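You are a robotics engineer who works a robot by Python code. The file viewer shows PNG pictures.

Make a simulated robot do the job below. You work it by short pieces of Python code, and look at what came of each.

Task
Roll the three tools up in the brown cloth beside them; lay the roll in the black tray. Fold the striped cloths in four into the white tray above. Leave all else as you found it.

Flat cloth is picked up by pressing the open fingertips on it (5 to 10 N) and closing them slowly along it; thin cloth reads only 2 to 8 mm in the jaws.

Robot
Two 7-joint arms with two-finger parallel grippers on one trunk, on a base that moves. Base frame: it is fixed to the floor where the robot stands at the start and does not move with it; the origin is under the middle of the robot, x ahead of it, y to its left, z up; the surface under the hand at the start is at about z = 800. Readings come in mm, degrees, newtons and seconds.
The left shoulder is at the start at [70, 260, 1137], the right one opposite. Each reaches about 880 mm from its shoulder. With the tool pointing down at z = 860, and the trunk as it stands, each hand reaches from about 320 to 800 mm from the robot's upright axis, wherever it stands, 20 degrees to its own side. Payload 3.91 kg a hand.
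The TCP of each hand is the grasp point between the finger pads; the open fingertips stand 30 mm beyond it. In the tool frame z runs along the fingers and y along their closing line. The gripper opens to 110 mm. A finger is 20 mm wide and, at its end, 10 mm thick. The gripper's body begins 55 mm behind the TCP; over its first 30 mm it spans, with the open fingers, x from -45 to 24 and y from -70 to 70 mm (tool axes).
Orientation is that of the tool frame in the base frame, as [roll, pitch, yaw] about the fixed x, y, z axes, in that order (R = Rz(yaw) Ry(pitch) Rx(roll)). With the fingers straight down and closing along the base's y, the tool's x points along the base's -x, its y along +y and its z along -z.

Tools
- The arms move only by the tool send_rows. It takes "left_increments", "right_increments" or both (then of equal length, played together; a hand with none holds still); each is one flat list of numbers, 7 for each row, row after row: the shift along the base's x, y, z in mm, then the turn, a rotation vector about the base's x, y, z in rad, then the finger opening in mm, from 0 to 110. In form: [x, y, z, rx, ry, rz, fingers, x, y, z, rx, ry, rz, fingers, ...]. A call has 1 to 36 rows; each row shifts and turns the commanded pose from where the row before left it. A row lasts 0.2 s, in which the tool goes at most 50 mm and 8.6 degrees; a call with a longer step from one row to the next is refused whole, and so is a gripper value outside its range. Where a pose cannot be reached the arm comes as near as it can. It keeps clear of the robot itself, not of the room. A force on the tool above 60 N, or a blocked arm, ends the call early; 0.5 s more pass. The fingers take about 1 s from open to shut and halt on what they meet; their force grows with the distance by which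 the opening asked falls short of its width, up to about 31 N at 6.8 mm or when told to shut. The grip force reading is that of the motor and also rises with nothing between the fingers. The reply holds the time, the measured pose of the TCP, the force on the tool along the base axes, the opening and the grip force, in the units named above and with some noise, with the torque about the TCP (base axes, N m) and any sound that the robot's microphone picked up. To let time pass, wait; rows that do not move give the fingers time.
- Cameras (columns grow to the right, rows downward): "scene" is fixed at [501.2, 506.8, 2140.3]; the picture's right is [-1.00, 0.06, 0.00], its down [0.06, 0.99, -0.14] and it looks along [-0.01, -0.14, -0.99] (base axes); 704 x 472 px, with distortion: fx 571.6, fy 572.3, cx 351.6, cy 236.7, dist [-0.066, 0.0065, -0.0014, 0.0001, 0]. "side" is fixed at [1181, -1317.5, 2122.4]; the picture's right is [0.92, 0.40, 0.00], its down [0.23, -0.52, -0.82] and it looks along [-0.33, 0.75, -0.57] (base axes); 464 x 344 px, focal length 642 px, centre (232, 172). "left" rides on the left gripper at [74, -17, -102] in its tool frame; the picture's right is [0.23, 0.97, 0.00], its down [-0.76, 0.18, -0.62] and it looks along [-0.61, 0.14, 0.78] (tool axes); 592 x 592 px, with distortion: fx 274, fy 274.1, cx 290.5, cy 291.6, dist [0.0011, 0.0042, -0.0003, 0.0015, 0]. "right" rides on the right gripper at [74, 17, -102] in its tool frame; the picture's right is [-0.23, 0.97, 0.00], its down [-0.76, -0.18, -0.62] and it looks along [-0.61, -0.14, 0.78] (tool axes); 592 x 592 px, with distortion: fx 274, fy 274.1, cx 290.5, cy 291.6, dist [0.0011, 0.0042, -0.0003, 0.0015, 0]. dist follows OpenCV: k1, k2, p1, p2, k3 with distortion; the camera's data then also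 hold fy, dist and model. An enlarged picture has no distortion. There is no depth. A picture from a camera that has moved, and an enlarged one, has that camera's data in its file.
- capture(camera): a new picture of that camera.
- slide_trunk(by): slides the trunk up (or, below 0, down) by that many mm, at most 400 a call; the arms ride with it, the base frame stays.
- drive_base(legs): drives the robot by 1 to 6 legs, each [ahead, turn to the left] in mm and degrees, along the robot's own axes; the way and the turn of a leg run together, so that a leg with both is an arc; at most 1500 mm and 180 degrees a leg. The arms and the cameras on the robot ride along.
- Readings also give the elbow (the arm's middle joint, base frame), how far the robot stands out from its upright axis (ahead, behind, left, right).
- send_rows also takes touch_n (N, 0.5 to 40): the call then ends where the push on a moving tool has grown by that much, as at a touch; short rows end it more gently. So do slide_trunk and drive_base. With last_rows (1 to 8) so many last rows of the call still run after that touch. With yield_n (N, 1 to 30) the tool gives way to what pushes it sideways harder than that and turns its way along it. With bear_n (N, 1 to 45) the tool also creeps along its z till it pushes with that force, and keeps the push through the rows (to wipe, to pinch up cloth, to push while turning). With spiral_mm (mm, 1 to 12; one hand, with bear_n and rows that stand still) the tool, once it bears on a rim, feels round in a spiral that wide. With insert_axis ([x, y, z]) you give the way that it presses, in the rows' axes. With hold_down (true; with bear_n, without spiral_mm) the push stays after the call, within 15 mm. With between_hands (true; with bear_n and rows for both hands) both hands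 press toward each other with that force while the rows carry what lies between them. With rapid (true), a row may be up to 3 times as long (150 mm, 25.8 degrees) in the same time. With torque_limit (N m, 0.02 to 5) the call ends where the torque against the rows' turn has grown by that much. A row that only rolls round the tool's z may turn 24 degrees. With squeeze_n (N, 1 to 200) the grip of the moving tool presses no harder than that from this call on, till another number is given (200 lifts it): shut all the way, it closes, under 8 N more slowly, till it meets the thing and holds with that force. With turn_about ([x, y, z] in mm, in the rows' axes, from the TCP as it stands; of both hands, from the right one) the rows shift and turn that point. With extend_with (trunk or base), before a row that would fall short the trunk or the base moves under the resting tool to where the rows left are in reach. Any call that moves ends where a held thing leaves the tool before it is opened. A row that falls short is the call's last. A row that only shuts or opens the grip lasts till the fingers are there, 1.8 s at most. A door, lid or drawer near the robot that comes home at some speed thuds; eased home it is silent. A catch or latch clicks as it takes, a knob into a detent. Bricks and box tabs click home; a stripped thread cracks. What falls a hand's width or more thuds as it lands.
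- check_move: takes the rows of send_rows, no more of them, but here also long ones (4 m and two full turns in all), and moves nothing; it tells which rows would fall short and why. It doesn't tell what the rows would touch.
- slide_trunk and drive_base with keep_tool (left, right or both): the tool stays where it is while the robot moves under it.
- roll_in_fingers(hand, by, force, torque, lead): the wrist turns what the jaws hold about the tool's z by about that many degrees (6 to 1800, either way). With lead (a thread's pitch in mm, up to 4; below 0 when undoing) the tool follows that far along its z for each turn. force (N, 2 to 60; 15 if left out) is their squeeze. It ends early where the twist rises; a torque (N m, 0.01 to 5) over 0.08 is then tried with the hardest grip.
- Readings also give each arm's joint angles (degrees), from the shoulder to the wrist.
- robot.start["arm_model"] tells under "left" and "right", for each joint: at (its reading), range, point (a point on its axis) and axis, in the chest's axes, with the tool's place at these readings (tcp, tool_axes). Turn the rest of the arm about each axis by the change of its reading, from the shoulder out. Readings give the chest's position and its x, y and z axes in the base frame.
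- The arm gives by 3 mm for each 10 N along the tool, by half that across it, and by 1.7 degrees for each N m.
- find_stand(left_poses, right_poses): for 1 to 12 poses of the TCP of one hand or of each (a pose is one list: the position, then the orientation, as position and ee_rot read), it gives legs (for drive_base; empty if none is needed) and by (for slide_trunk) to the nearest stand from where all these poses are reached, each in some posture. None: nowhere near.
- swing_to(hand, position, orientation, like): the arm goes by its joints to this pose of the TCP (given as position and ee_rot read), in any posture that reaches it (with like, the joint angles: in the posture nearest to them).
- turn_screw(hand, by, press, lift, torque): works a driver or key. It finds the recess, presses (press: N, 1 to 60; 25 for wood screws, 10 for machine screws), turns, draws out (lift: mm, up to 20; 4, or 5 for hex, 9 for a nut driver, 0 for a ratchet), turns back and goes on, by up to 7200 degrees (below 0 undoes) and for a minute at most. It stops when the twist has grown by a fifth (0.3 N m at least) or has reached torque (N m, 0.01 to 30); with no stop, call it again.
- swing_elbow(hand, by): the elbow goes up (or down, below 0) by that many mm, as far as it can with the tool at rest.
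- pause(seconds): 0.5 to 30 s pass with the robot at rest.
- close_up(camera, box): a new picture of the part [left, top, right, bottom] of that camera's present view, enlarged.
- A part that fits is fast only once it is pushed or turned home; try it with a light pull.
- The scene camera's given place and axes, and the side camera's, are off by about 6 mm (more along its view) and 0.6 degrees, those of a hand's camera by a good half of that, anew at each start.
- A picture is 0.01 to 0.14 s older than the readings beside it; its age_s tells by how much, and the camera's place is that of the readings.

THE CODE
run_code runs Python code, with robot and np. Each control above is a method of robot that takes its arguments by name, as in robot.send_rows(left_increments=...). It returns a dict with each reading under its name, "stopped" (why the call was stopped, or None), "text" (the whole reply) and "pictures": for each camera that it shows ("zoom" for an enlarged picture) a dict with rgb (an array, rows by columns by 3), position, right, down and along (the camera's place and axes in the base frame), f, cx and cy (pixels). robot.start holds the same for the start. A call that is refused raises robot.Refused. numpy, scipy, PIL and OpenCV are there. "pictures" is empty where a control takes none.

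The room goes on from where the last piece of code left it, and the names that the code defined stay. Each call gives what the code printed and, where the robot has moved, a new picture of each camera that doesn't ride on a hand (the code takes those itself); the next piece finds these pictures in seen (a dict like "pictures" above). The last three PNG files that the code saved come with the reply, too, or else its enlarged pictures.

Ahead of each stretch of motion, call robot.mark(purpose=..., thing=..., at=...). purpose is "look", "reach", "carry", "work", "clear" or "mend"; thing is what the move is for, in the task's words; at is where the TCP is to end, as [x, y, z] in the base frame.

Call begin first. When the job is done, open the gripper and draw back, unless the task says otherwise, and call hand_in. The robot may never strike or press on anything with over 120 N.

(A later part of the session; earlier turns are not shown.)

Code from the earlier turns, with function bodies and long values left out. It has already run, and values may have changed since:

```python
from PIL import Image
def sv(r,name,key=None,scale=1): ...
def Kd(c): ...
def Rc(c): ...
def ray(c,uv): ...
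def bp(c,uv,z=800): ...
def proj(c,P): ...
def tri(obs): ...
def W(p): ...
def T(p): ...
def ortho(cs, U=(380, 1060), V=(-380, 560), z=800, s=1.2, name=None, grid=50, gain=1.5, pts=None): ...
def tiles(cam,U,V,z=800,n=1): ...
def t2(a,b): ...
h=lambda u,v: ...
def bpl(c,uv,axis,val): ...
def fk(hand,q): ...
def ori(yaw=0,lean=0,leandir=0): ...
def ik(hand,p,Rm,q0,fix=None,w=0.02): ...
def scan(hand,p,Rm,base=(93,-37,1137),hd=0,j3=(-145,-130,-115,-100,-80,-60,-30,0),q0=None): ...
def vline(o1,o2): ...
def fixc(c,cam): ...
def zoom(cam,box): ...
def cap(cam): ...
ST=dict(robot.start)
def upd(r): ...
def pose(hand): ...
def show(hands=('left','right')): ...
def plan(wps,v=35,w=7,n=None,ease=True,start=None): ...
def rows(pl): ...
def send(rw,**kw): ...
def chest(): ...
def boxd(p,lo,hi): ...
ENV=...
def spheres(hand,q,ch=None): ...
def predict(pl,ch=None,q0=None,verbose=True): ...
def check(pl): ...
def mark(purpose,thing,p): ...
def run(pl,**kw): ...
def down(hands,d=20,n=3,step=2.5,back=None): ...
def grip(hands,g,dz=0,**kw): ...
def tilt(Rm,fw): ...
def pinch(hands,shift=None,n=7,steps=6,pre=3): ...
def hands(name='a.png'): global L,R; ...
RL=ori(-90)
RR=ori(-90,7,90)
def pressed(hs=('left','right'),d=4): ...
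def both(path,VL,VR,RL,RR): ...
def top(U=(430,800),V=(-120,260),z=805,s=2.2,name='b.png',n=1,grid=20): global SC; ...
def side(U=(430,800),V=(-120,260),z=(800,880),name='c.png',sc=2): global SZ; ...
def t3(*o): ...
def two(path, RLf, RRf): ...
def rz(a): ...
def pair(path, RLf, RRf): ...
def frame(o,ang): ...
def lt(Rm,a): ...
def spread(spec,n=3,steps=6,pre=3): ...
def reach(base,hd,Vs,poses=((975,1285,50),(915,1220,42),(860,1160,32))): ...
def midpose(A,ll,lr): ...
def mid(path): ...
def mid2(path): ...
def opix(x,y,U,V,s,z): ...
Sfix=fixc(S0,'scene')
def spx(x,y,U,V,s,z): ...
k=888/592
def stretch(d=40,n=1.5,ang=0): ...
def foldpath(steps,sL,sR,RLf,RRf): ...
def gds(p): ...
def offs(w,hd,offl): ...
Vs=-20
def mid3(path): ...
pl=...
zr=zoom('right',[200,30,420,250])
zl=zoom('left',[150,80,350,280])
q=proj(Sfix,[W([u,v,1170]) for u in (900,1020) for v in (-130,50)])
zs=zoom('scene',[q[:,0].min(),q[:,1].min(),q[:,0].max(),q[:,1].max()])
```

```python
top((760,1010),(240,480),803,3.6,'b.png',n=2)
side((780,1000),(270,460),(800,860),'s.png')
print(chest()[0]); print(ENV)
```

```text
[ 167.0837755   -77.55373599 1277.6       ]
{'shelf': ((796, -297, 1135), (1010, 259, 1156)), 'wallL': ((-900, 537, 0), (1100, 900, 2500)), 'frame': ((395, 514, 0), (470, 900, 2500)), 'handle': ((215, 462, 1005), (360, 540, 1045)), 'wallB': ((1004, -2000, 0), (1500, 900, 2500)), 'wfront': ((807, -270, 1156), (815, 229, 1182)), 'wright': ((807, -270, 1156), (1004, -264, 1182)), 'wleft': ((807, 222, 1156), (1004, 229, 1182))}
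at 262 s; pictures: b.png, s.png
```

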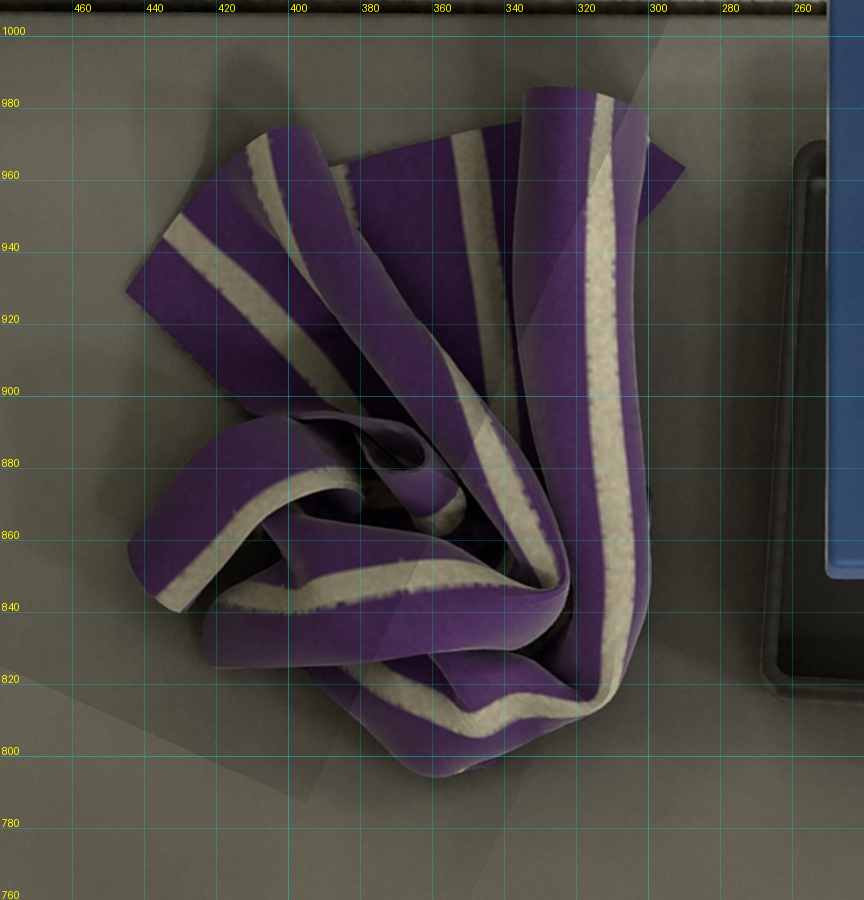

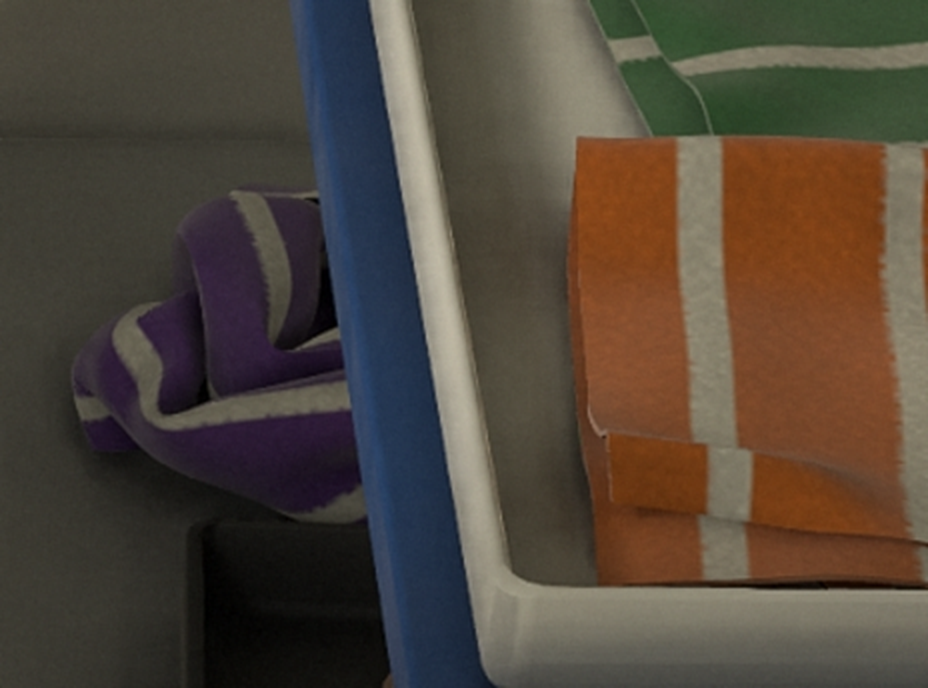

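```python
side((820,960),(-270,-180),(1155,1190),'s.png')
q=proj(Sfix,[W([u,v,1170]) for u in (820,990) for v in (-270,-180)])
zs=zoom('scene',[q[:,0].min(),q[:,1].min(),q[:,0].max(),q[:,1].max()]); Image.fromarray(np.clip(zs['rgb']*1.5,0,255).astype(np.uint8)).save('c.png')
R=cap('right'); Image.fromarray(R['rgb']).save('r.png')
```

```text
at 262 s; pictures: s.png, c.png, r.png
```

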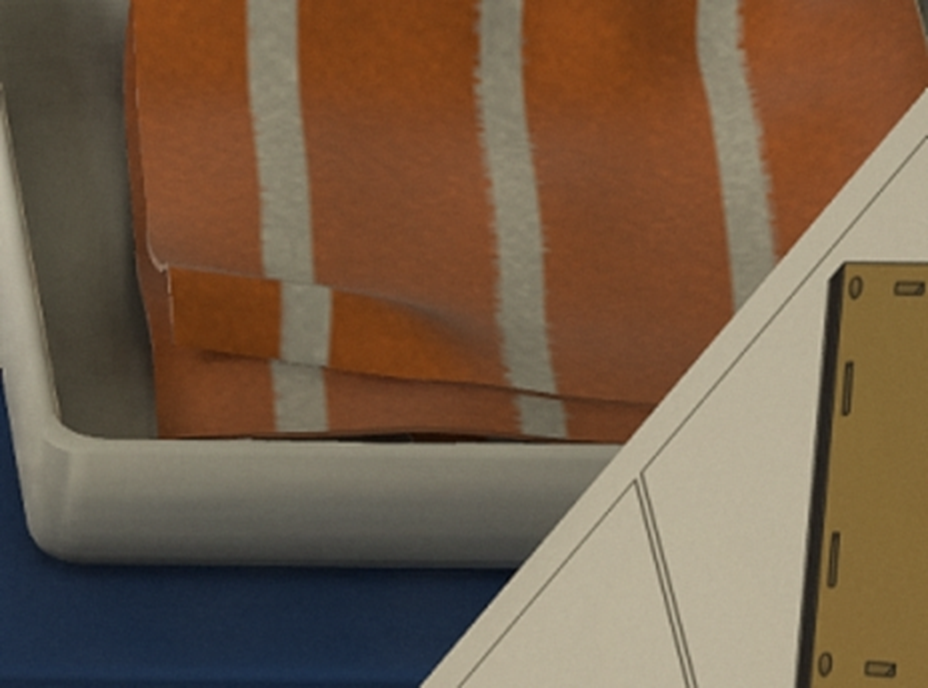

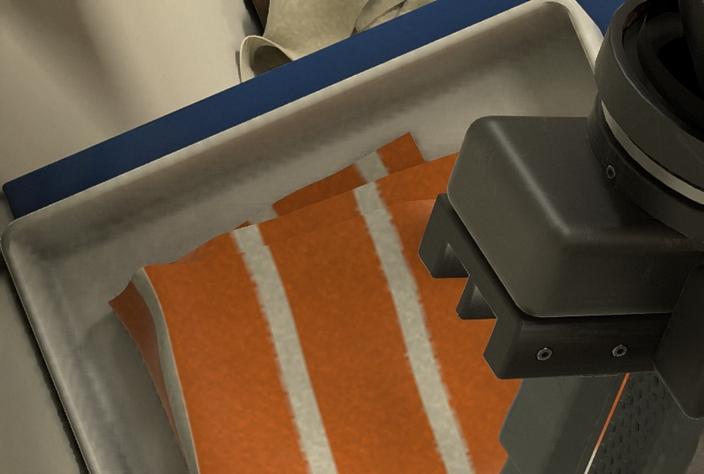

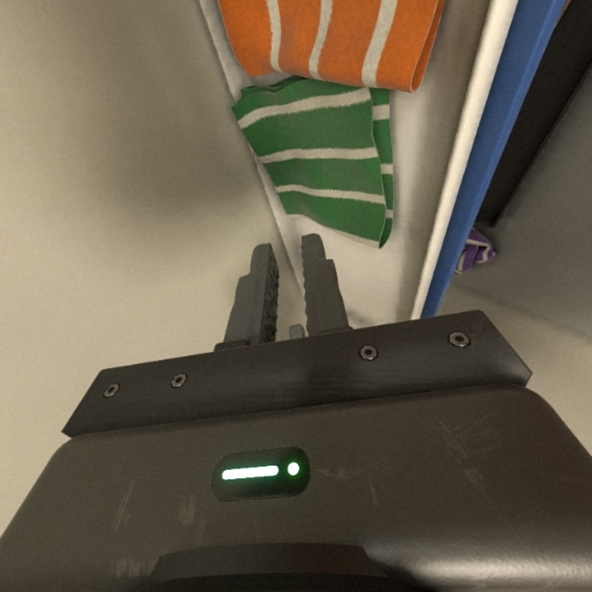

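```python
print('RL',np.round(RL,2),'RR',np.round(RR,2),sep='\n')
am=robot.start['arm_model']; print(am['left']['range'],am['right']['range'])
c0,Rh0=chest()
for zc in (1277,1180,1100,1030):
  for yaw,lean,ld in ((-160,35,20),(-160,42,20),(20,35,20)):
    ch=(np.array([c0[0],c0[1],zc]),Rh0)
    tip=np.array([928,428,802.]); Rm=ori(yaw,lean,ld)
    st={'left':(np.array([700,150,zc-150.]),tilt(midpose(90,14,16)[0],40),16)}
    pl=plan({'left':[((760,340,960),Rm,36),(tip-60*Rm[:,2],Rm,36),(tip,Rm,36)]},start=st)
    print(zc,yaw,lean,end=' '); predict(pl,ch=ch)
```

```text
RL
[[-0.  1.  0.]
 [ 1.  0.  0.]
 [ 0.  0. -1.]]
RR
[[-0.    1.    0.  ]
 [ 0.99  0.    0.12]
 [ 0.12  0.   -0.99]]
[[-66.0, 170.0], [-23.0, 147.0], [-147.0, 147.0], [2.0, 144.0], [-84.0, 84.0], [-115.0, 115.0], [-172.0, 172.0]] [[-66.0, 170.0], [-23.0, 147.0], [-147.0, 147.0], [2.0, 144.0], [-84.0, 84.0], [-115.0, 115.0], [-172.0, 172.0]]
1277 -160 35 left rows 20 ik err 0.0 q [  73.   25. -127.   27.  -24.    5.  -45.] elbow [ 564.  325. 1155.] {'wallL': (-8, 'elbow', 7), 'frame': (-31, 'elbow', 7)}
1277 -160 42 left rows 20 ik err 0.0 q [  73.   30. -127.   39.  -18.   -8.  -44.] elbow [ 553.  353. 1162.] {'wallL': (-7, 'elbow', 13), 'frame': (-30, 'elbow', 13)}
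1277 20 35 left rows 25 ik err 0.1 q [  72.   25. -122.   26.  -26.    4.  131.] elbow [ 563.  325. 1152.] {'wallL': (-5, 'elbow', 18), 'frame': (-28, 'elbow', 18)}
1180 -160 35 left rows 20 ik err 0.0 q [  87.   34. -124.   49.  -34.   -4.  -45.] elbow [ 557.  379. 1146.] {'wallL': (-5, 'elbow', 13), 'frame': (-28, 'elbow', 13)}
1180 -160 42 left rows 20 ik err 0.0 q [  87.   38. -124.   58.  -28.  -14.  -45.] elbow [ 544.  399. 1144.] {'wallL': (-12, 'elbow', 14), 'frame': (-35, 'elbow', 14)}
1180 20 35 left rows 25 ik err 0.0 q [  86.   35. -121.   49.  -35.   -5.  132.] elbow [ 555.  381. 1142.] {'wallL': (-7, 'elbow', 18), 'frame': (-30, 'elbow', 18)}
1100 -160 35 left rows 20 ik err 0.0 q [  97.   37. -123.   57.  -42.   -4.  -45.] elbow [ 548.  396. 1120.] {'wallL': (-3, 'elbow', 6), 'frame': (-26, 'elbow', 6), 'shelf': (59, 'j6', 15)}
1100 -160 42 left rows 20 ik err 0.0 q [  96.   41. -122.   65.  -36.  -15.  -44.] elbow [ 533.  416. 1115.] {'wallL': (-10, 'elbow', 14), 'frame': (-33, 'elbow', 14)}
1100 20 35 left rows 25 ik err 0.0 q [  96.   38. -120.   56.  -43.   -5.  133.] elbow [ 546.  398. 1115.] {'wallL': (-2, 'elbow', 18), 'frame': (-25, 'elbow', 18), 'shelf': (59, 'j6', 20)}
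1030 -160 35 left rows 20 ik err 0.0 q [ 104.   38. -123.   59.  -49.   -2.  -45.] elbow [ 540.  398. 1092.] {'wallL': (2, 'elbow', 5), 'frame': (-21, 'elbow', 5), 'shelf': (59, 'j6', 15)}
1030 -160 42 left rows 20 ik err 0.0 q [ 104.   42. -122.   68.  -44.  -13.  -44.] elbow [ 524.  421. 1086.] {'wallL': (-2, 'elbow', 14), 'frame': (-25, 'elbow', 14), 'handle': (56, 'upper', 16)}
1030 20 35 left rows 25 ik err 0.0 q [ 103.   38. -120.   58.  -50.   -3.  133.] elbow [ 540.  401. 1086.] {'wallL': (6, 'elbow', 10), 'frame': (-17, 'elbow', 10), 'shelf': (59, 'j6', 20)}
at 262 s; pictures: none, as the robot has not moved
```

```python
def elbowtrace(pl,hd='left',ch=None,q0=None):
    c,Rh=ch or chest(); P,Rs,Gp=pl[hd]; q=np.array(ST[hd+'_joint angles'] if q0 is None else q0,float); out=[]
    for i in range(1,len(P)):
        q,e=ik(hd,Rh.T@(P[i]-30*Rs[i][:,2]-c),Rh.T@Rs[i],q,w=0.05); out.append((Rh@fk(hd,q)[2][3]+c).round())
    return np.array(out)
for zc in (1277,1220,1160):
  for lean in (32,40):
    ch=(np.array([c0[0],c0[1],zc]),Rh0)
    tip=np.array([926,426,802.]); Rm=ori(-130,lean,50)
    st={'left':(np.array([700,60,zc-100.]),tilt(midpose(90,14,16)[0],40),16)}
    pl=plan({'left':[((720,170,1020),ori(-115,lean,40),36),((820,310,910),Rm,36),(tip-50*Rm[:,2],Rm,36),(tip,Rm,36)]},start=st)
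    print(zc,lean,end=' '); predict(pl,ch=ch); print(elbowtrace(pl,ch=ch)[:,1])
```

```text
1277 32 left rows 20 ik err 20.5 q [  71.   12. -147.   12.  -37.   16.   -6.] elbow [ 578.  249. 1132.] {'shelf': (-45, 'j5', 16), 'wfront': (-20, 'j5', 15), 'wleft': (-20, 'j5', 15), 'wallB': (59, 'body', 18)}
[353. 343. 330. 316. 302. 288. 273. 268. 282. 296. 307. 313. 314. 314.
 312. 304. 289. 261. 246. 249.]
1277 40 left rows 21 ik err 11.1 q [  69.   10. -147.   11.  -37.    7.   -4.] elbow [ 575.  238. 1120.] {'shelf': (-32, 'j5', 17), 'wfront': (-8, 'j5', 16), 'wleft': (-8, 'j5', 16)}
[351. 337. 319. 301. 283. 266. 249. 232. 235. 251. 266. 279. 288. 291.
 294. 295. 292. 284. 268. 235. 238.]
1220 32 left rows 20 ik err 4.3 q [  77.   12. -147.   13.  -42.   19.   -9.] elbow [ 590.  249. 1109.] {'shelf': (-45, 'j5', 16), 'wfront': (-19, 'j5', 15), 'wleft': (-19, 'j5', 15), 'wallB': (49, 'body', 19)}
[353. 344. 332. 320. 307. 293. 280. 276. 290. 303. 314. 320. 323. 324.
 324. 318. 307. 289. 264. 249.]
1220 40 left rows 21 ik err 0.1 q [  81.   15. -147.   29.  -41.    2.   -1.] elbow [ 594.  267. 1136.] {'shelf': (-32, 'j5', 17), 'wfront': (-7, 'j5', 16), 'wleft': (-7, 'j5', 16), 'wallB': (53, 'body', 21)}
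[351. 338. 322. 306. 290. 274. 258. 242. 245. 260. 275. 288. 297. 302.
 306. 309. 307. 302. 292. 278. 267.]
1160 32 left rows 20 ik err 0.1 q [  88.   17. -144.   31.  -47.   12.   -8.] elbow [ 599.  280. 1125.] {'shelf': (-45, 'j5', 16), 'wfront': (-17, 'j5', 15), 'wleft': (-17, 'j5', 15), 'wallB': (45, 'body', 20)}
[354. 346. 335. 323. 311. 298. 285. 282. 295. 308. 318. 325. 328. 330.
 331. 326. 317. 304. 290. 280.]
1160 40 left rows 21 ik err 0.1 q [  91.   19. -145.   43.  -46.   -3.   -1.] elbow [ 597.  291. 1139.] {'shelf': (-30, 'j5', 17), 'wfront': (-5, 'j5', 17), 'wleft': (-5, 'j5', 17), 'wallB': (53, 'body', 21)}
[352. 340. 325. 310. 296. 281. 267. 250. 253. 267. 281. 293. 302. 307.
 312. 316. 316. 312. 306. 297. 291.]
at 262 s; pictures: none, as the robot has not moved
```

```python
def clear(hd,tip,Rm,ch,q0):
    c,Rh=ch; q,e=ik(hd,Rh.T@(np.array(tip,float)-30*Rm[:,2]-c),Rh.T@Rm,np.array(q0,float),w=0.05)
    S=spheres(hd,q,ch); w=min((round(boxd(p,lo,hi)-r),en,nm) for nm,p,r in S for en,(lo,hi) in ENV.items())
    return w,round(e),q.round(),(Rh@fk(hd,q)[2][3]+c).round()
for zc in (1200,):
  ch=(np.array([c0[0],c0[1],zc]),Rh0)
  for tip in ((926,426,802),(880,385,870),(820,320,900),(760,250,950),(700,170,1000)):
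    res=[]
    for lean in (30,38,46,54,62):
        for ld in (0,10,20,30,40,50,60):
            w,e,q,el=clear('left',tip,ori(ld-180,lean,ld),ch,[85,25,-125,55,-40,0,-20])
            if e<2: res.append((w,lean,ld,list(el),list(q)))
    res.sort(key=lambda a:-a[0][0]); print(tip)
    for r in res[:6]: print('  ',r[0],r[1],r[2],np.array(r[3]),np.array(r[4]))
```

```text
(926, 426, 802)
   (87, 'wallB', 'body') 62 40 [ 576.  331. 1129.] [  82.   25. -136.   56.  -32.  -42.  -12.]
   (86, 'wallL', 'body') 62 30 [ 563.  363. 1142.] [  84.   30. -142.   63.  -16.  -42.  -22.]
   (82, 'wallL', 'body') 54 30 [ 561.  369. 1152.] [  86.   32. -137.   61.  -22.  -32.  -25.]
   (81, 'wallB', 'body') 54 40 [ 576.  336. 1141.] [  84.   26. -134.   54.  -35.  -33.  -14.]
   (77, 'wallL', 'body') 46 30 [ 564.  366. 1159.] [  87.   31. -134.   57.  -28.  -21.  -26.]
   (71, 'wallL', 'body') 38 30 [ 570.  354. 1160.] [  87.   30. -133.   49.  -33.   -9.  -28.]
(880, 385, 870)
   (61, 'frame', 'elbow') 62 30 [ 550.  393. 1206.] [  95.   36. -138.   87.  -31.  -54.  -16.]
   (55, 'frame', 'elbow') 54 30 [ 546.  399. 1215.] [  97.   37. -134.   85.  -37.  -44.  -17.]
   (45, 'shelf', 'j5') 62 40 [ 571.  358. 1191.] [  92.   30. -131.   80.  -52.  -54.    2.]
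   (41, 'shelf', 'j5') 46 30 [ 545.  398. 1224.] [  98.   37. -132.   81.  -41.  -33.  -18.]
   (39, 'frame', 'elbow') 30 10 [ 534.  413. 1237.] [ 101.   40. -133.   72.  -36.   -3.  -44.]
   (37, 'shelf', 'j5') 30 20 [ 544.  399. 1235.] [ 100.   38. -131.   71.  -42.   -7.  -33.]
(820, 320, 900)
   (74, 'shelf', 'j5') 62 30 [ 563.  371. 1215.] [  96.   33. -128.  102.  -68.  -64.   15.]
   (62, 'shelf', 'j5') 62 40 [ 594.  299. 1229.] [  98.   20. -137.   96.  -79.  -52.   39.]
   (58, 'shelf', 'j5') 54 30 [ 557.  379. 1240.] [ 101.   34. -130.  102.  -61.  -52.    8.]
   (49, 'shelf', 'j5') 62 50 [ 605.  255. 1226.] [  98.   13. -140.   89.  -84.  -40.   48.]
   (45, 'shelf', 'j5') 46 30 [ 550.  386. 1255.] [ 103.   35. -130.  100.  -58.  -41.    3.]
   (40, 'shelf', 'j5') 54 40 [ 582.  327. 1245.] [ 101.   25. -133.   97.  -72.  -45.   27.]
(760, 250, 950)
   (105, 'shelf', 'cam') 62 20 [ 593.  261. 1295.] [ 109.   14. -147.  124.  -84.  -60.   56.]
   (84, 'shelf', 'cam') 54 20 [ 568.  330. 1305.] [ 111.   25. -137.  123.  -73.  -53.   31.]
   (82, 'shelf', 'cam') 54 30 [ 585.  270. 1314.] [ 112.   16. -140.  120.  -80.  -43.   49.]
   (79, 'shelf', 'cam') 54 40 [ 592.  235. 1312.] [ 111.   10. -141.  115.  -83.  -33.   58.]
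   (73, 'shelf', 'cam') 54 50 [ 596.  205. 1311.] [ 111.    5. -141.  108.  -84.  -23.   62.]
   (64, 'shelf', 'cam') 46 20 [ 549.  362. 1311.] [ 113.   31. -132.  121.  -67.  -42.   17.]
(700, 170, 1000)
   (136, 'shelf', 'cam') 54 10 [ 562.  185. 1391.] [ 124.    2. -147.  141.  -72.  -50.   58.]
   (136, 'shelf', 'cam') 54 20 [ 562.  148. 1387.] [ 124.   -3. -145.  138.  -78.  -39.   70.]
   (134, 'shelf', 'cam') 54 0 [ 549.  278. 1390.] [ 125.   16. -146.  142.  -58.  -58.   26.]
   (131, 'shelf', 'body') 54 30 [ 564.  135. 1380.] [ 122.   -5. -141.  133.  -82.  -27.   75.]
   (129, 'shelf', 'body') 62 40 [ 557.   61. 1357.] [ 120.  -17. -146.  128.  -84.  -18.   88.]
   (117, 'shelf', 'cam') 46 20 [ 556.  225. 1397.] [ 125.    9. -136.  135.  -73.  -32.   51.]
at 262 s; pictures: none, as the robot has not moved
```

```python
a_,b_=midpose(90,14,10)
Rg=tilt(b_,26)
pl=plan({'right':[((885,-70,1225),tilt(b_,34),10),((900,-72,1183),Rg,8)],'left':[((790,60,1265),ori(-105,48,-5),24),((715,105,1215),ori(-125,50,5),30)]},v=30)
predict(pl); check(pl)
mark('mend','green striped cloth',(900,-72,1166))
run(pl)
r=down(['right'],d=24,n=2.5,step=2); show()
R=cap('right'); Image.fromarray(R['rgb']).save('r.png')
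```

```text
right rows 8 ik err 0.0 q [ 114.   -5. -110.   49.  -65.   16.   58.] elbow [ 587. -273. 1419.] {'wfront': (45, 'body', 8)}
left rows 8 ik err 0.0 q [ 132.   20. -110.  133.  -82.  -20.   76.] elbow [ 511.  290. 1514.] {}
 arm-arm (49, 'body', 'body', 0)
every row is in reach
STOP: stopped in row 11 (right hand): the force on the tool changed by as much as was asked; the commanded pose now lies on the row's line, as far along as the tool got
left tip [ 714.9  105.  1214.9] z [ 0.76  0.07 -0.64] x [0.35 0.8  0.49] gap 29.4 grip 0.2 F [-0.5 -0.2  0.1] elbow [ 486.  271. 1547.] q [ 139.   17. -120.  133.  -70.  -20.   76.]
right tip [ 900.   -71.7 1165.8] z [ 0.44  0.17 -0.88] x [ 0.08 -0.99 -0.15] gap 7.6 grip 0.0 F [0.7 1.5 1.5] elbow [ 592. -279. 1410.] q [ 112.   -4. -109.   51.  -65.   13.   58.]
stopped stopped in row 11 (right hand): the force on the tool changed by as much as was asked; the commanded pose now lies on the row's line, as far along as the tool got t 267.2
at 267 s; pictures: scene, side, r.png
```

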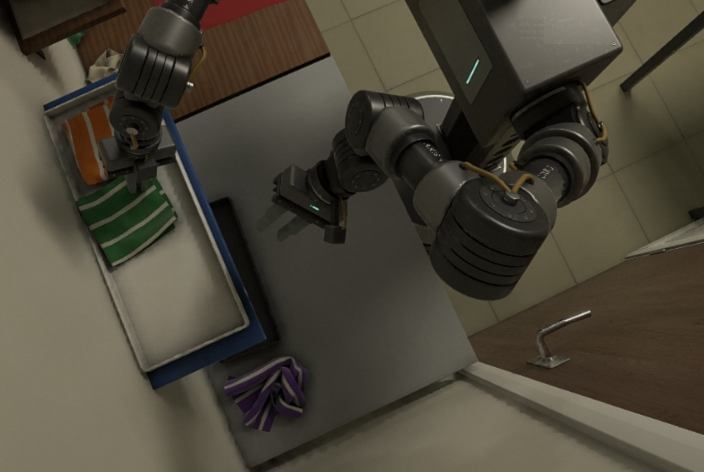

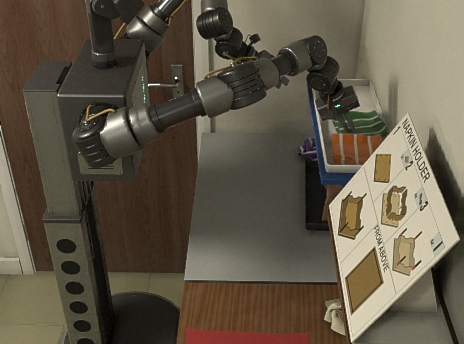

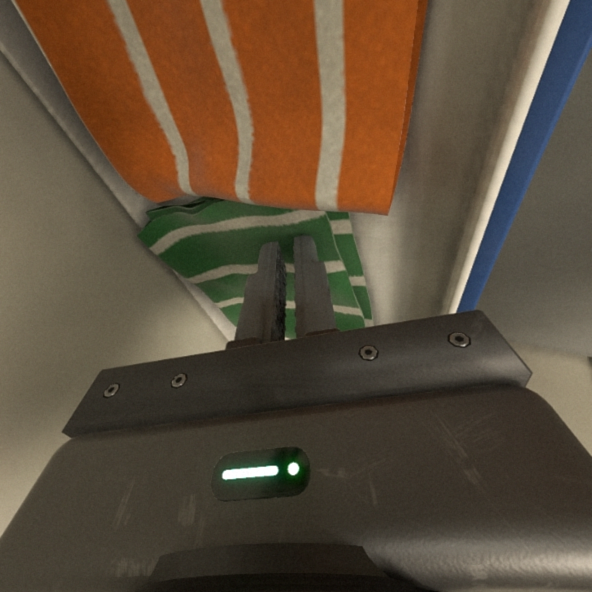

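```python
s=W([-22/7,5/7,0])
r=send({'right_increments':[[0,0,0,0,0,0,8]]*1+[list(s)+[0,0,0,8]]*7},bear_n=2.5); show()
R=cap('right'); Image.fromarray(R['rgb']).save('r.png')
top((790,1010),(-280,130),1168,2.2,'b.png')
```

```text
left tip [ 714.2  104.9 1215.3] z [ 0.76  0.07 -0.64] x [0.35 0.8  0.49] gap 29.4 grip 0.1 F [-0.4 -0.2  0.1] elbow [ 486.  271. 1547.] q [ 139.   17. -120.  133.  -70.  -20.   76.]
right tip [ 879.8  -66.4 1165.1] z [ 0.44  0.17 -0.88] x [ 0.08 -0.98 -0.15] gap 7.0 grip 0.1 F [2.5 0.7 7.4] elbow [ 592. -293. 1414.] q [ 112.   -1. -106.   59.  -66.    9.   63.]
stopped None t 269.3
at 269 s; pictures: scene, side, r.png, b.png
```

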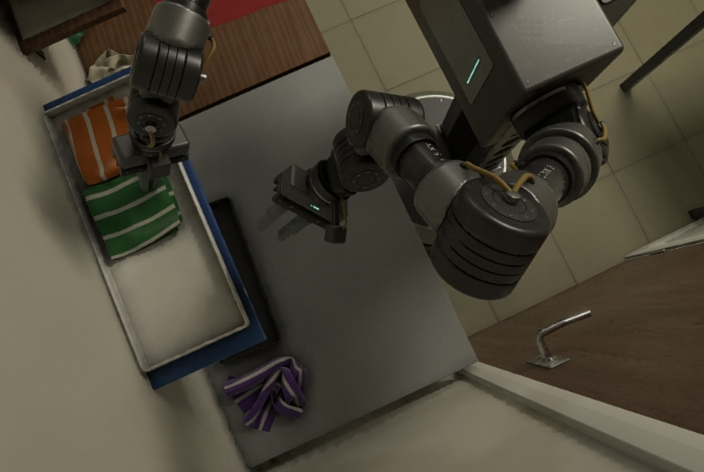

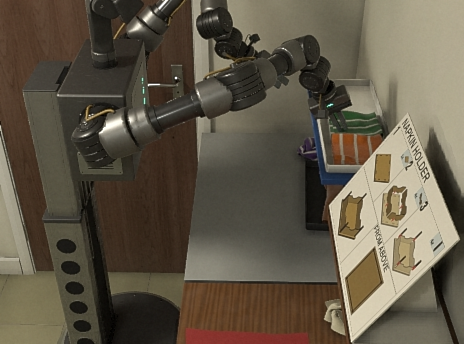

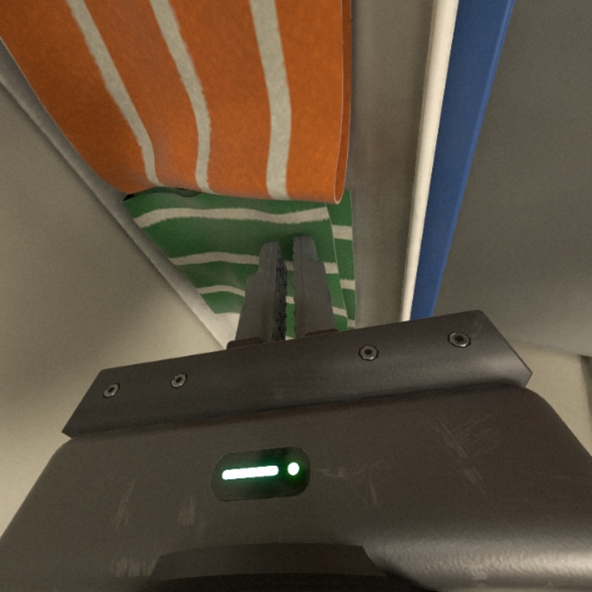

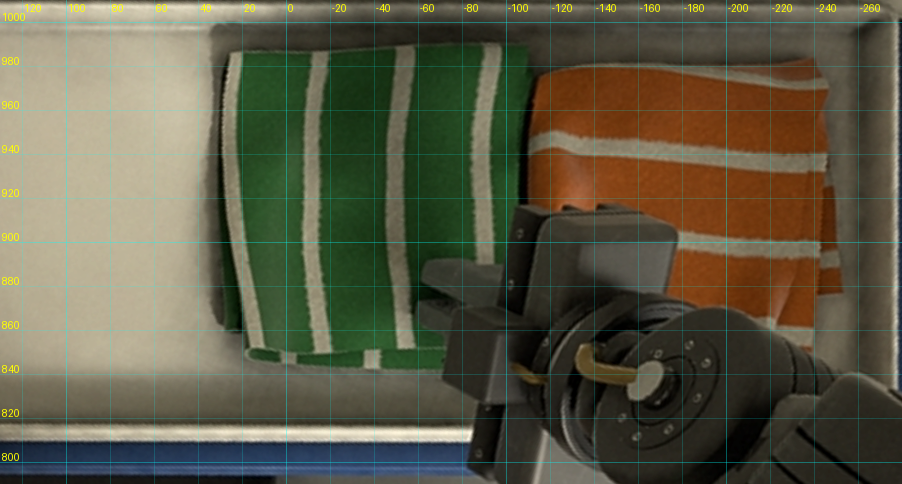

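```python
R1=tilt(ori(-290,6,90),28); R2=tilt(ori(-315,0,0),28)
pl=plan({'right':[((876,-72,1195),Rg,12),((872,-140,1222),R1,22),((882,-232,1212),R2,32)]},start=pressed(('right',),3),v=30)
predict(pl); check(pl)
mark('mend','orange striped cloth',(890,-250,1160))
run(pl); show()
R=cap('right'); Image.fromarray(R['rgb']).save('r.png')
q=proj(R,[W([u,v,1165]) for u in (825,960) for v in (-270,-200)]); print(q)
zr=zoom('right',[max(0,q[:,0].min()),max(0,q[:,1].min()),q[:,0].max(),q[:,1].max()]); Image.fromarray(np.clip(zr['rgb']*1.3,0,255).astype(np.uint8)).resize((888,888),Image.LANCZOS).save('z.png')
```

```text
right rows 10 ik err 0.0 q [ 116.   14. -101.   67.  -79.    2.   99.] elbow [ 579. -396. 1436.] {'wfront': (42, 'body', 1)}
every row is in reach
left tip [ 714.7  104.8 1215.1] z [ 0.76  0.07 -0.64] x [0.35 0.8  0.49] gap 29.4 grip 0.0 F [-0.3 -0.3  0.2] elbow [ 486.  271. 1548.] q [ 139.   17. -120.  133.  -70.  -20.   76.]
right tip [ 880.4 -232.6 1210.9] z [ 0.47  0.   -0.88] x [-0.63 -0.71 -0.33] gap 32.0 grip 0.1 F [0.9 1.7 0.1] elbow [ 568. -394. 1462.] q [ 121.   14. -113.   72.  -70.   10.  105.]
stopped None t 271.8
[[302.49756479  62.41386905]
 [420.8854025  159.43091501]
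 [219.82320959 226.2663175 ]
 [292.04202099 263.95735451]]
at 272 s; pictures: scene, side, r.png, z.png
```

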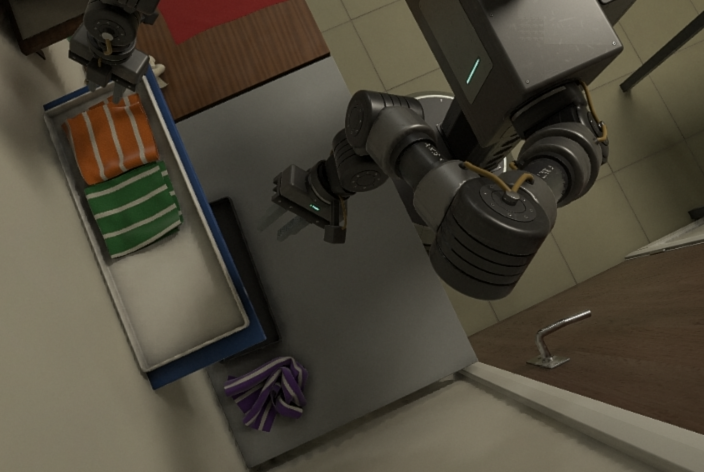

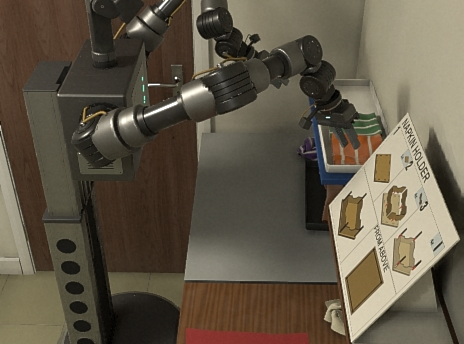

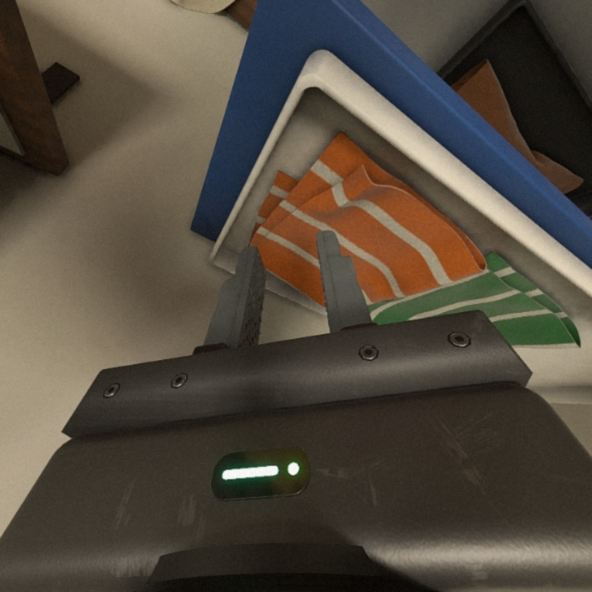

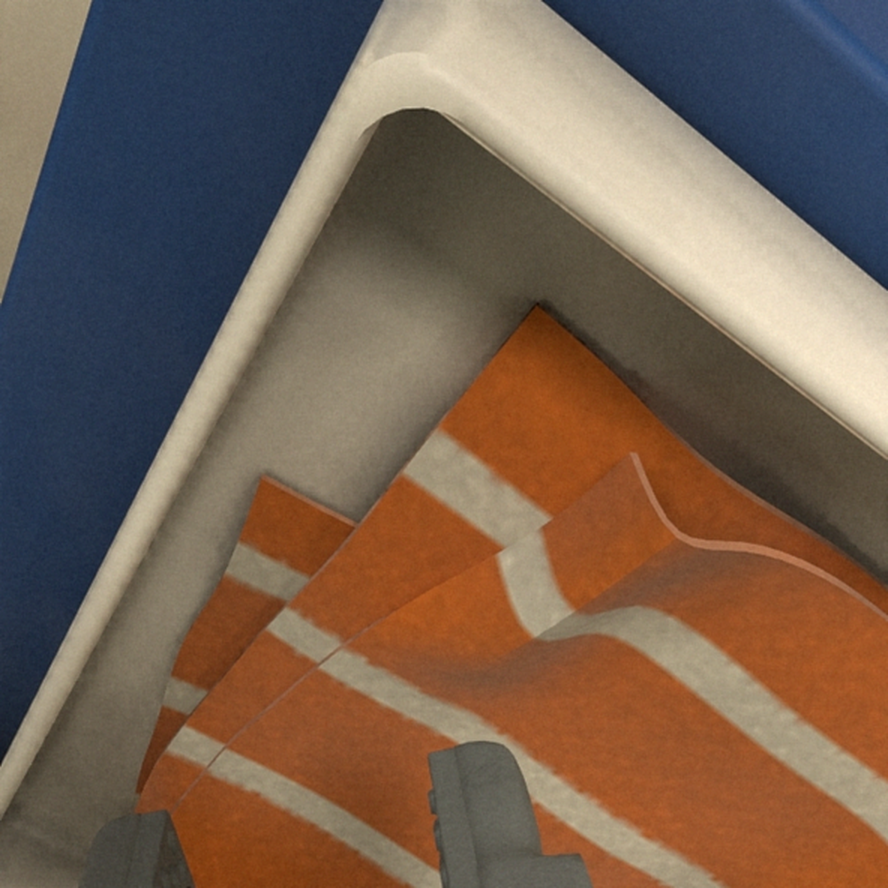

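```python
ortho([R,zr],U=(800,1000),V=(-300,-160),z=1160,s=4.5,name='o.png',grid=10,gain=1.3)
for nm,uv,z in (('corner',(263,477),1160),('join',(355,525),1160),('bend',(176,662),1162),('l2 corner',(537,305),1165),('l2 at strip',(355,525),1165),('l2 far',(185,725),1168),('rim in a',(300,262),1181),('rim in b',(10,795),1181),('rim out a',(275,205),1181),('rim out b',(10,735),1181),('top corner',(635,455),1180)):
    print(nm,T(bp(zr,(uv[0]/k,uv[1]/k),z)).round(1))
print(T(R['position']))
q=proj(Sfix,[W([u,v,1170]) for u in (820,990) for v in (-270,-180)])
zs=zoom('scene',[q[:,0].min(),q[:,1].min(),q[:,0].max(),q[:,1].max()]); Image.fromarray(np.clip(zs['rgb']*1.5,0,255).astype(np.uint8)).save('c.png')
```

```text
corner [ 882.9 -254.1 1160. ]
join [ 881.2 -239.8 1160. ]
bend [ 924.  -249.9 1162. ]
l2 corner [ 837.9 -240.1 1165. ]
l2 at strip [ 876.9 -241.  1165. ]
l2 far [ 930.  -243.7 1168. ]
rim in a [ 839.4 -265.1 1181. ]
rim in b [ 955.2 -264.  1181. ]
rim out a [ 836.1 -269.6 1181. ]
rim out b [ 938.  -268.7 1181. ]
top corner [ 835.6 -225.5 1180. ]
[ 761.33044664 -272.82302141 1297.3       ]
at 272 s; pictures: o.png, c.png
```

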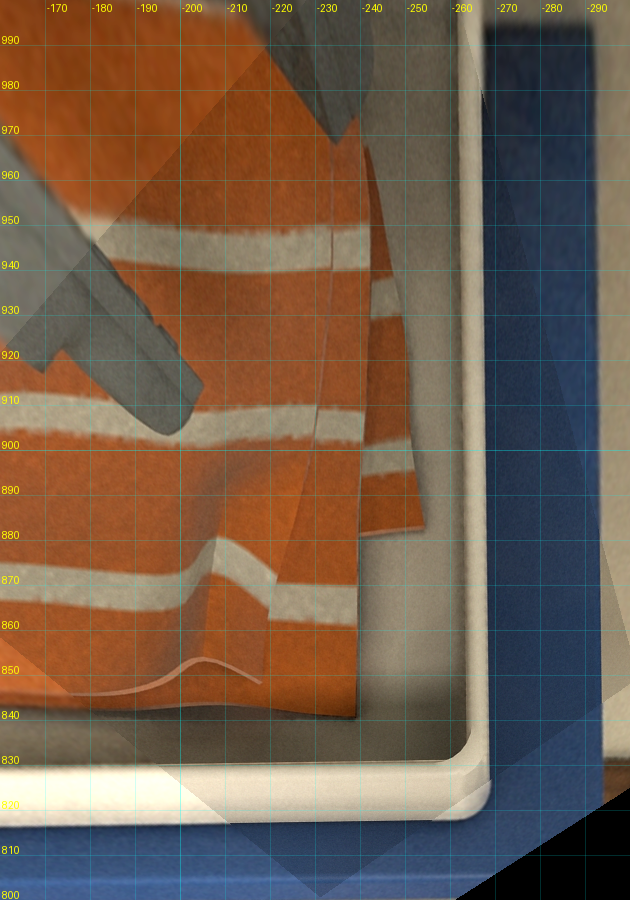

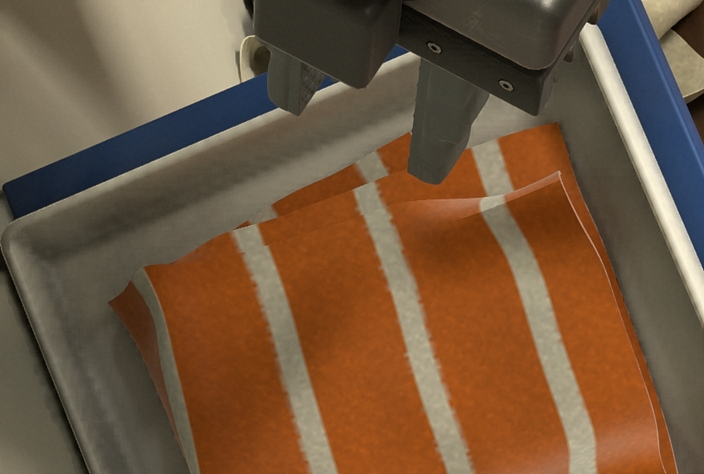

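```python
Ro=tilt(ori(-360,10,-90),26)
tipo=np.array([902,-268,1166.])
pl=plan({'right':[(tipo+np.array([-8,6,36]),tilt(ori(-345,7,-90),26),30),(tipo+np.array([0,0,12]),Ro,30)]},v=20)
predict(pl); check(pl)
mark('mend','orange striped cloth',tipo)
run(pl); show()
R=cap('right'); Image.fromarray(R['rgb']).save('r.png')
zr=zoom('right',[190,130,390,330]); Image.fromarray(np.clip(zr['rgb']*1.3,0,255).astype(np.uint8)).resize((888,888),Image.LANCZOS).save('z.png')
```

```text
right rows 9 ik err 0.0 q [ 115.    9. -112.   59.  -79.    4.  142.] elbow [ 588. -360. 1428.] {'wfront': (60, 'cam', 9)}
every row is in reach
left tip [ 715.1  105.  1215. ] z [ 0.76  0.07 -0.64] x [0.35 0.8  0.49] gap 29.4 grip 0.1 F [-0.3 -0.1  0.1] elbow [ 486.  272. 1547.] q [ 139.   17. -120.  133.  -70.  -20.   76.]
right tip [ 902.6 -267.7 1178.7] z [ 0.43 -0.17 -0.88] x [-0.9  -0.   -0.44] gap 29.0 grip 0.1 F [ 0.6  1.4 -0.2] elbow [ 583. -356. 1439.] q [ 117.    8. -118.   60.  -74.    9.  144.]
stopped None t 274.0
at 274 s; pictures: scene, side, r.png, z.png
```

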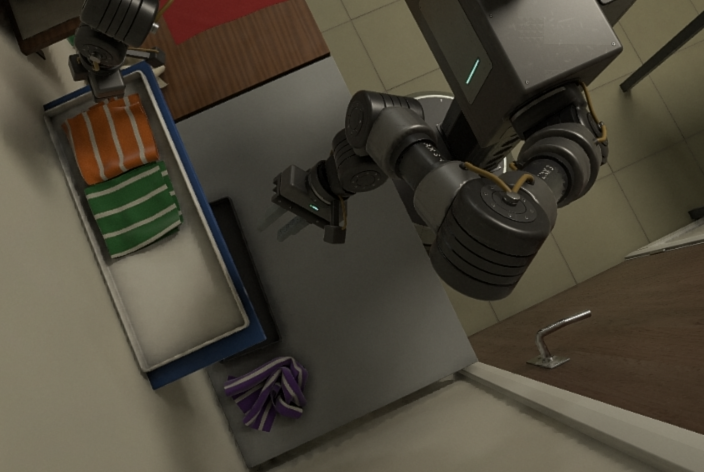

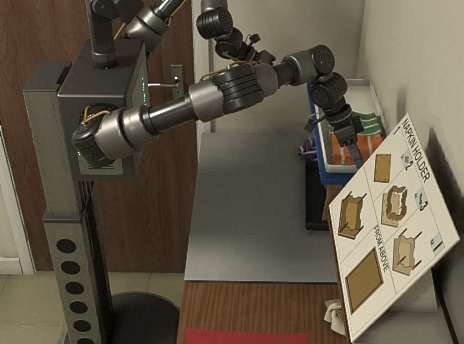

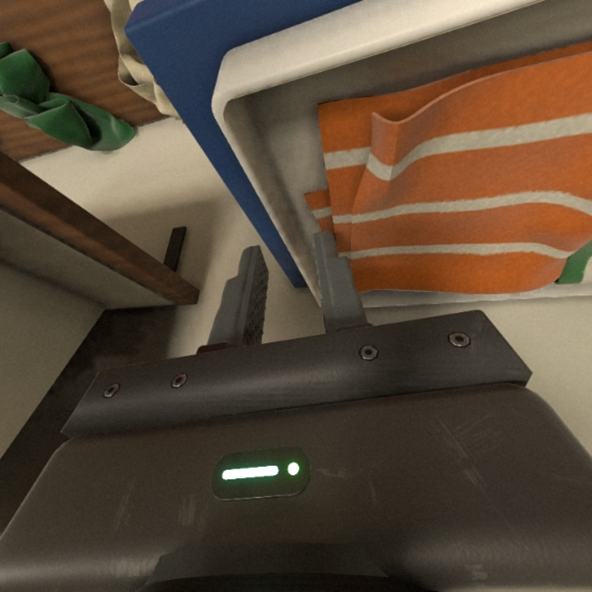

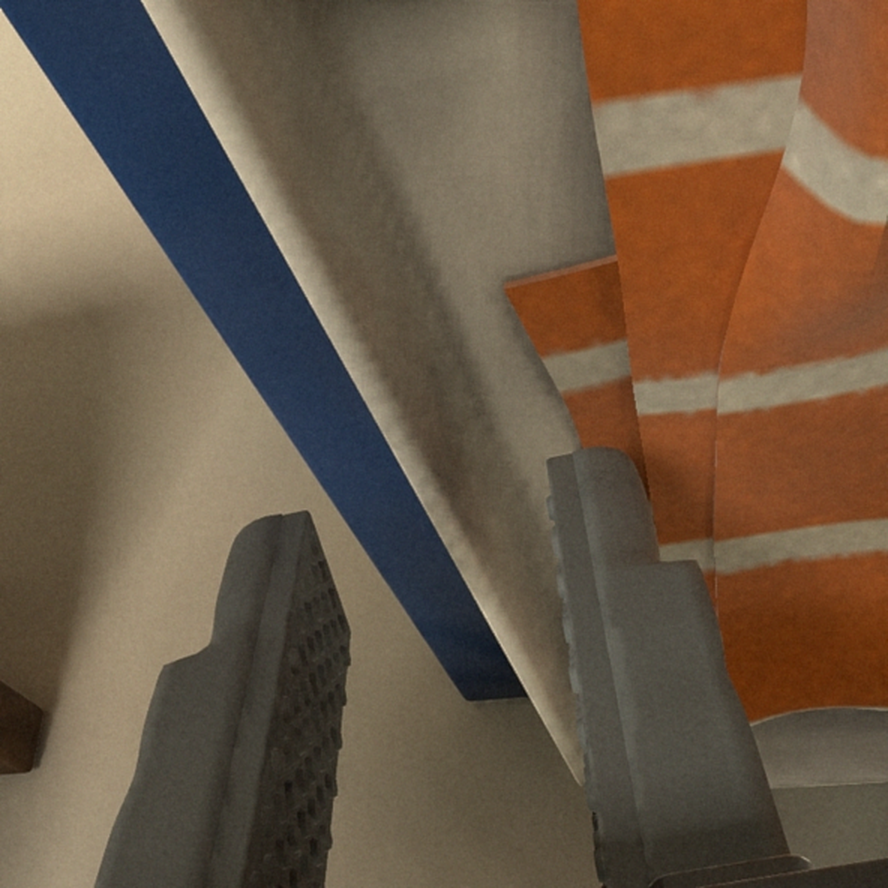

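```python
for nm,uv,z in (('corner',(505,286),1160),('join',(617,256),1160),('l2 edge',(617,256),1166),('l2 edge2',(640,440),1167),('strip edge',(578,435),1161),('tip in',(548,458),1171.5),('tip out',(625,450),1170.5),('rim',(400,470),1181)):
    print(nm,T(bp(zr,(uv[0]/k,uv[1]/k),z)).round(1))
p,Rm=pose('right'); print(p+Rm@np.array([10,14.5,0]),p+Rm@np.array([10,24.5,0]),Rm[:,1])
```

```text
corner [ 882.  -255.8 1160. ]
join [ 880.3 -242.9 1160. ]
l2 edge [ 874.3 -242.  1166. ]
l2 edge2 [ 903.9 -243.7 1167. ]
strip edge [ 909.1 -252.5 1161. ]
tip in [ 899.1 -254.2 1171.5]
tip out [ 900.8 -245.1 1170.5]
rim [ 885.1 -267.8 1181. ]
[ 894.72426819 -253.41398865 1171.98485138] [ 895.47584134 -243.56763011 1170.40866568] [ 0.07515731  0.98463585 -0.15761857]
at 274 s; pictures: none, as the robot has not moved
```

```python
st=W([-0.3,0,-2.])
r=send({'right_increments':[list(st)+[0,0,0,30]]*10},touch_n=2.5); show()
if r['stopped'] and pose('right')[0][2]<1170:
    s=W([-30/9,1/9,0])
    r=send({'right_increments':[[0,0,0,0,0,0,30]]*1+[list(s)+[0,0,0,30]]*9},bear_n=2.5); show()
R=cap('right'); Image.fromarray(R['rgb']).save('r.png')
top((790,1010),(-290,60),1168,2.6,'b.png')
```

```text
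STOP: stopped in row 10 (right hand): the force on the tool changed by as much as was asked; the commanded pose now lies on the row's line, as far along as the tool got
left tip [ 714.9  105.  1215. ] z [ 0.76  0.07 -0.64] x [0.35 0.8  0.49] gap 29.4 grip 0.1 F [-0.4 -0.1  0.2] elbow [ 486.  272. 1547.] q [ 139.   17. -120.  133.  -70.  -20.   76.]
right tip [ 899.6 -267.8 1163.1] z [ 0.43 -0.17 -0.89] x [-0.9  -0.   -0.44] gap 29.0 grip 0.1 F [0.9 1.2 0.6] elbow [ 585. -363. 1432.] q [ 116.    9. -117.   63.  -74.    7.  146.]
stopped stopped in row 10 (right hand): the force on the tool changed by as much as was asked; the commanded pose now lies on the row's line, as far along as the tool got t 276.4
left tip [ 714.2  105.1 1215.3] z [ 0.76  0.07 -0.64] x [0.35 0.8  0.49] gap 29.4 grip 0.0 F [-0.3 -0.1  0. ] elbow [ 486.  272. 1547.] q [ 139.   17. -120.  133.  -70.  -20.   76.]
right tip [ 872.4 -266.8 1162.7] z [ 0.44 -0.17 -0.88] x [-0.89 -0.   -0.45] gap 28.8 grip 0.2 F [2.5 0.8 7.6] elbow [ 581. -386. 1439.] q [ 117.   12. -114.   73.  -76.    3.  152.]
stopped None t 278.8
at 279 s; pictures: scene, side, r.png, b.png
```

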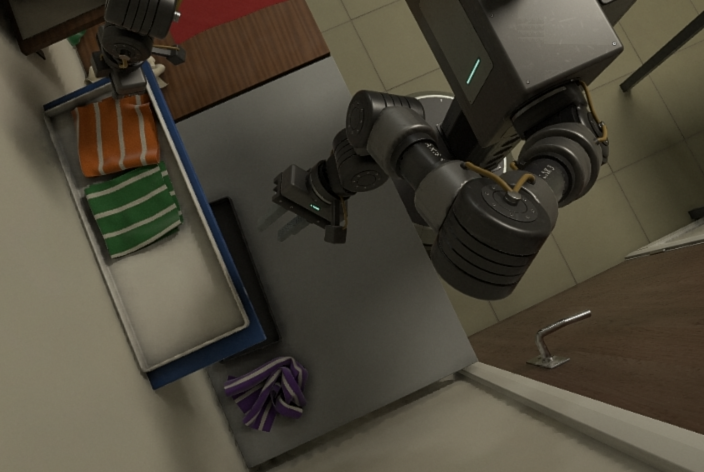

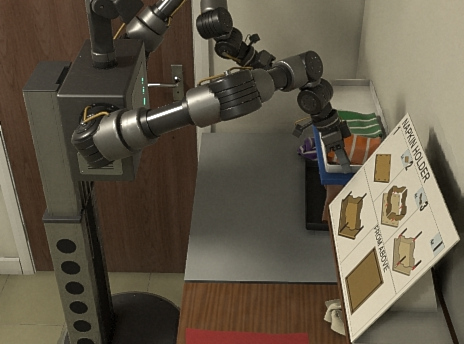

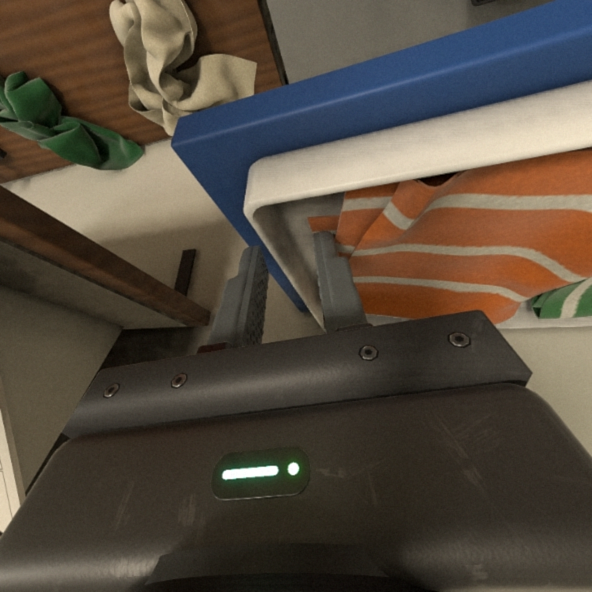

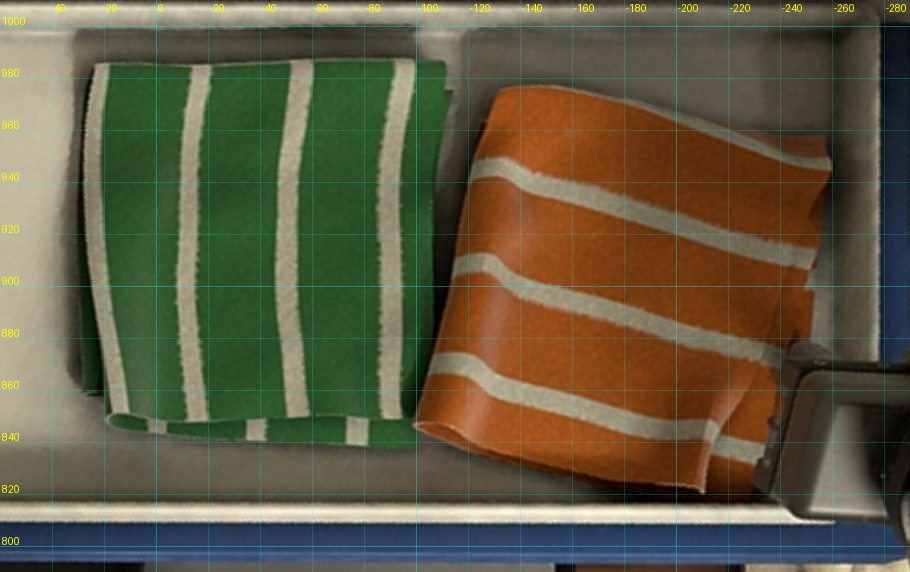

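```python
zr=zoom('right',[280,140,480,340]); Image.fromarray(np.clip(zr['rgb']*1.3,0,255).astype(np.uint8)).resize((888,888),Image.LANCZOS).save('z.png')
q=proj(Sfix,[W([u,v,1170]) for u in (800,990) for v in (-275,-90)])
zs=zoom('scene',[q[:,0].min(),q[:,1].min(),q[:,0].max(),q[:,1].max()]); Image.fromarray(np.clip(zs['rgb']*1.5,0,255).astype(np.uint8)).resize((1056,int(zs['rgb'].shape[0]*1056/zs['rgb'].shape[1])),Image.LANCZOS).save('c.png')
side((800,960),(-270,-100),(1155,1190),'s.png')
```

```text
at 279 s; pictures: z.png, c.png, s.png
```

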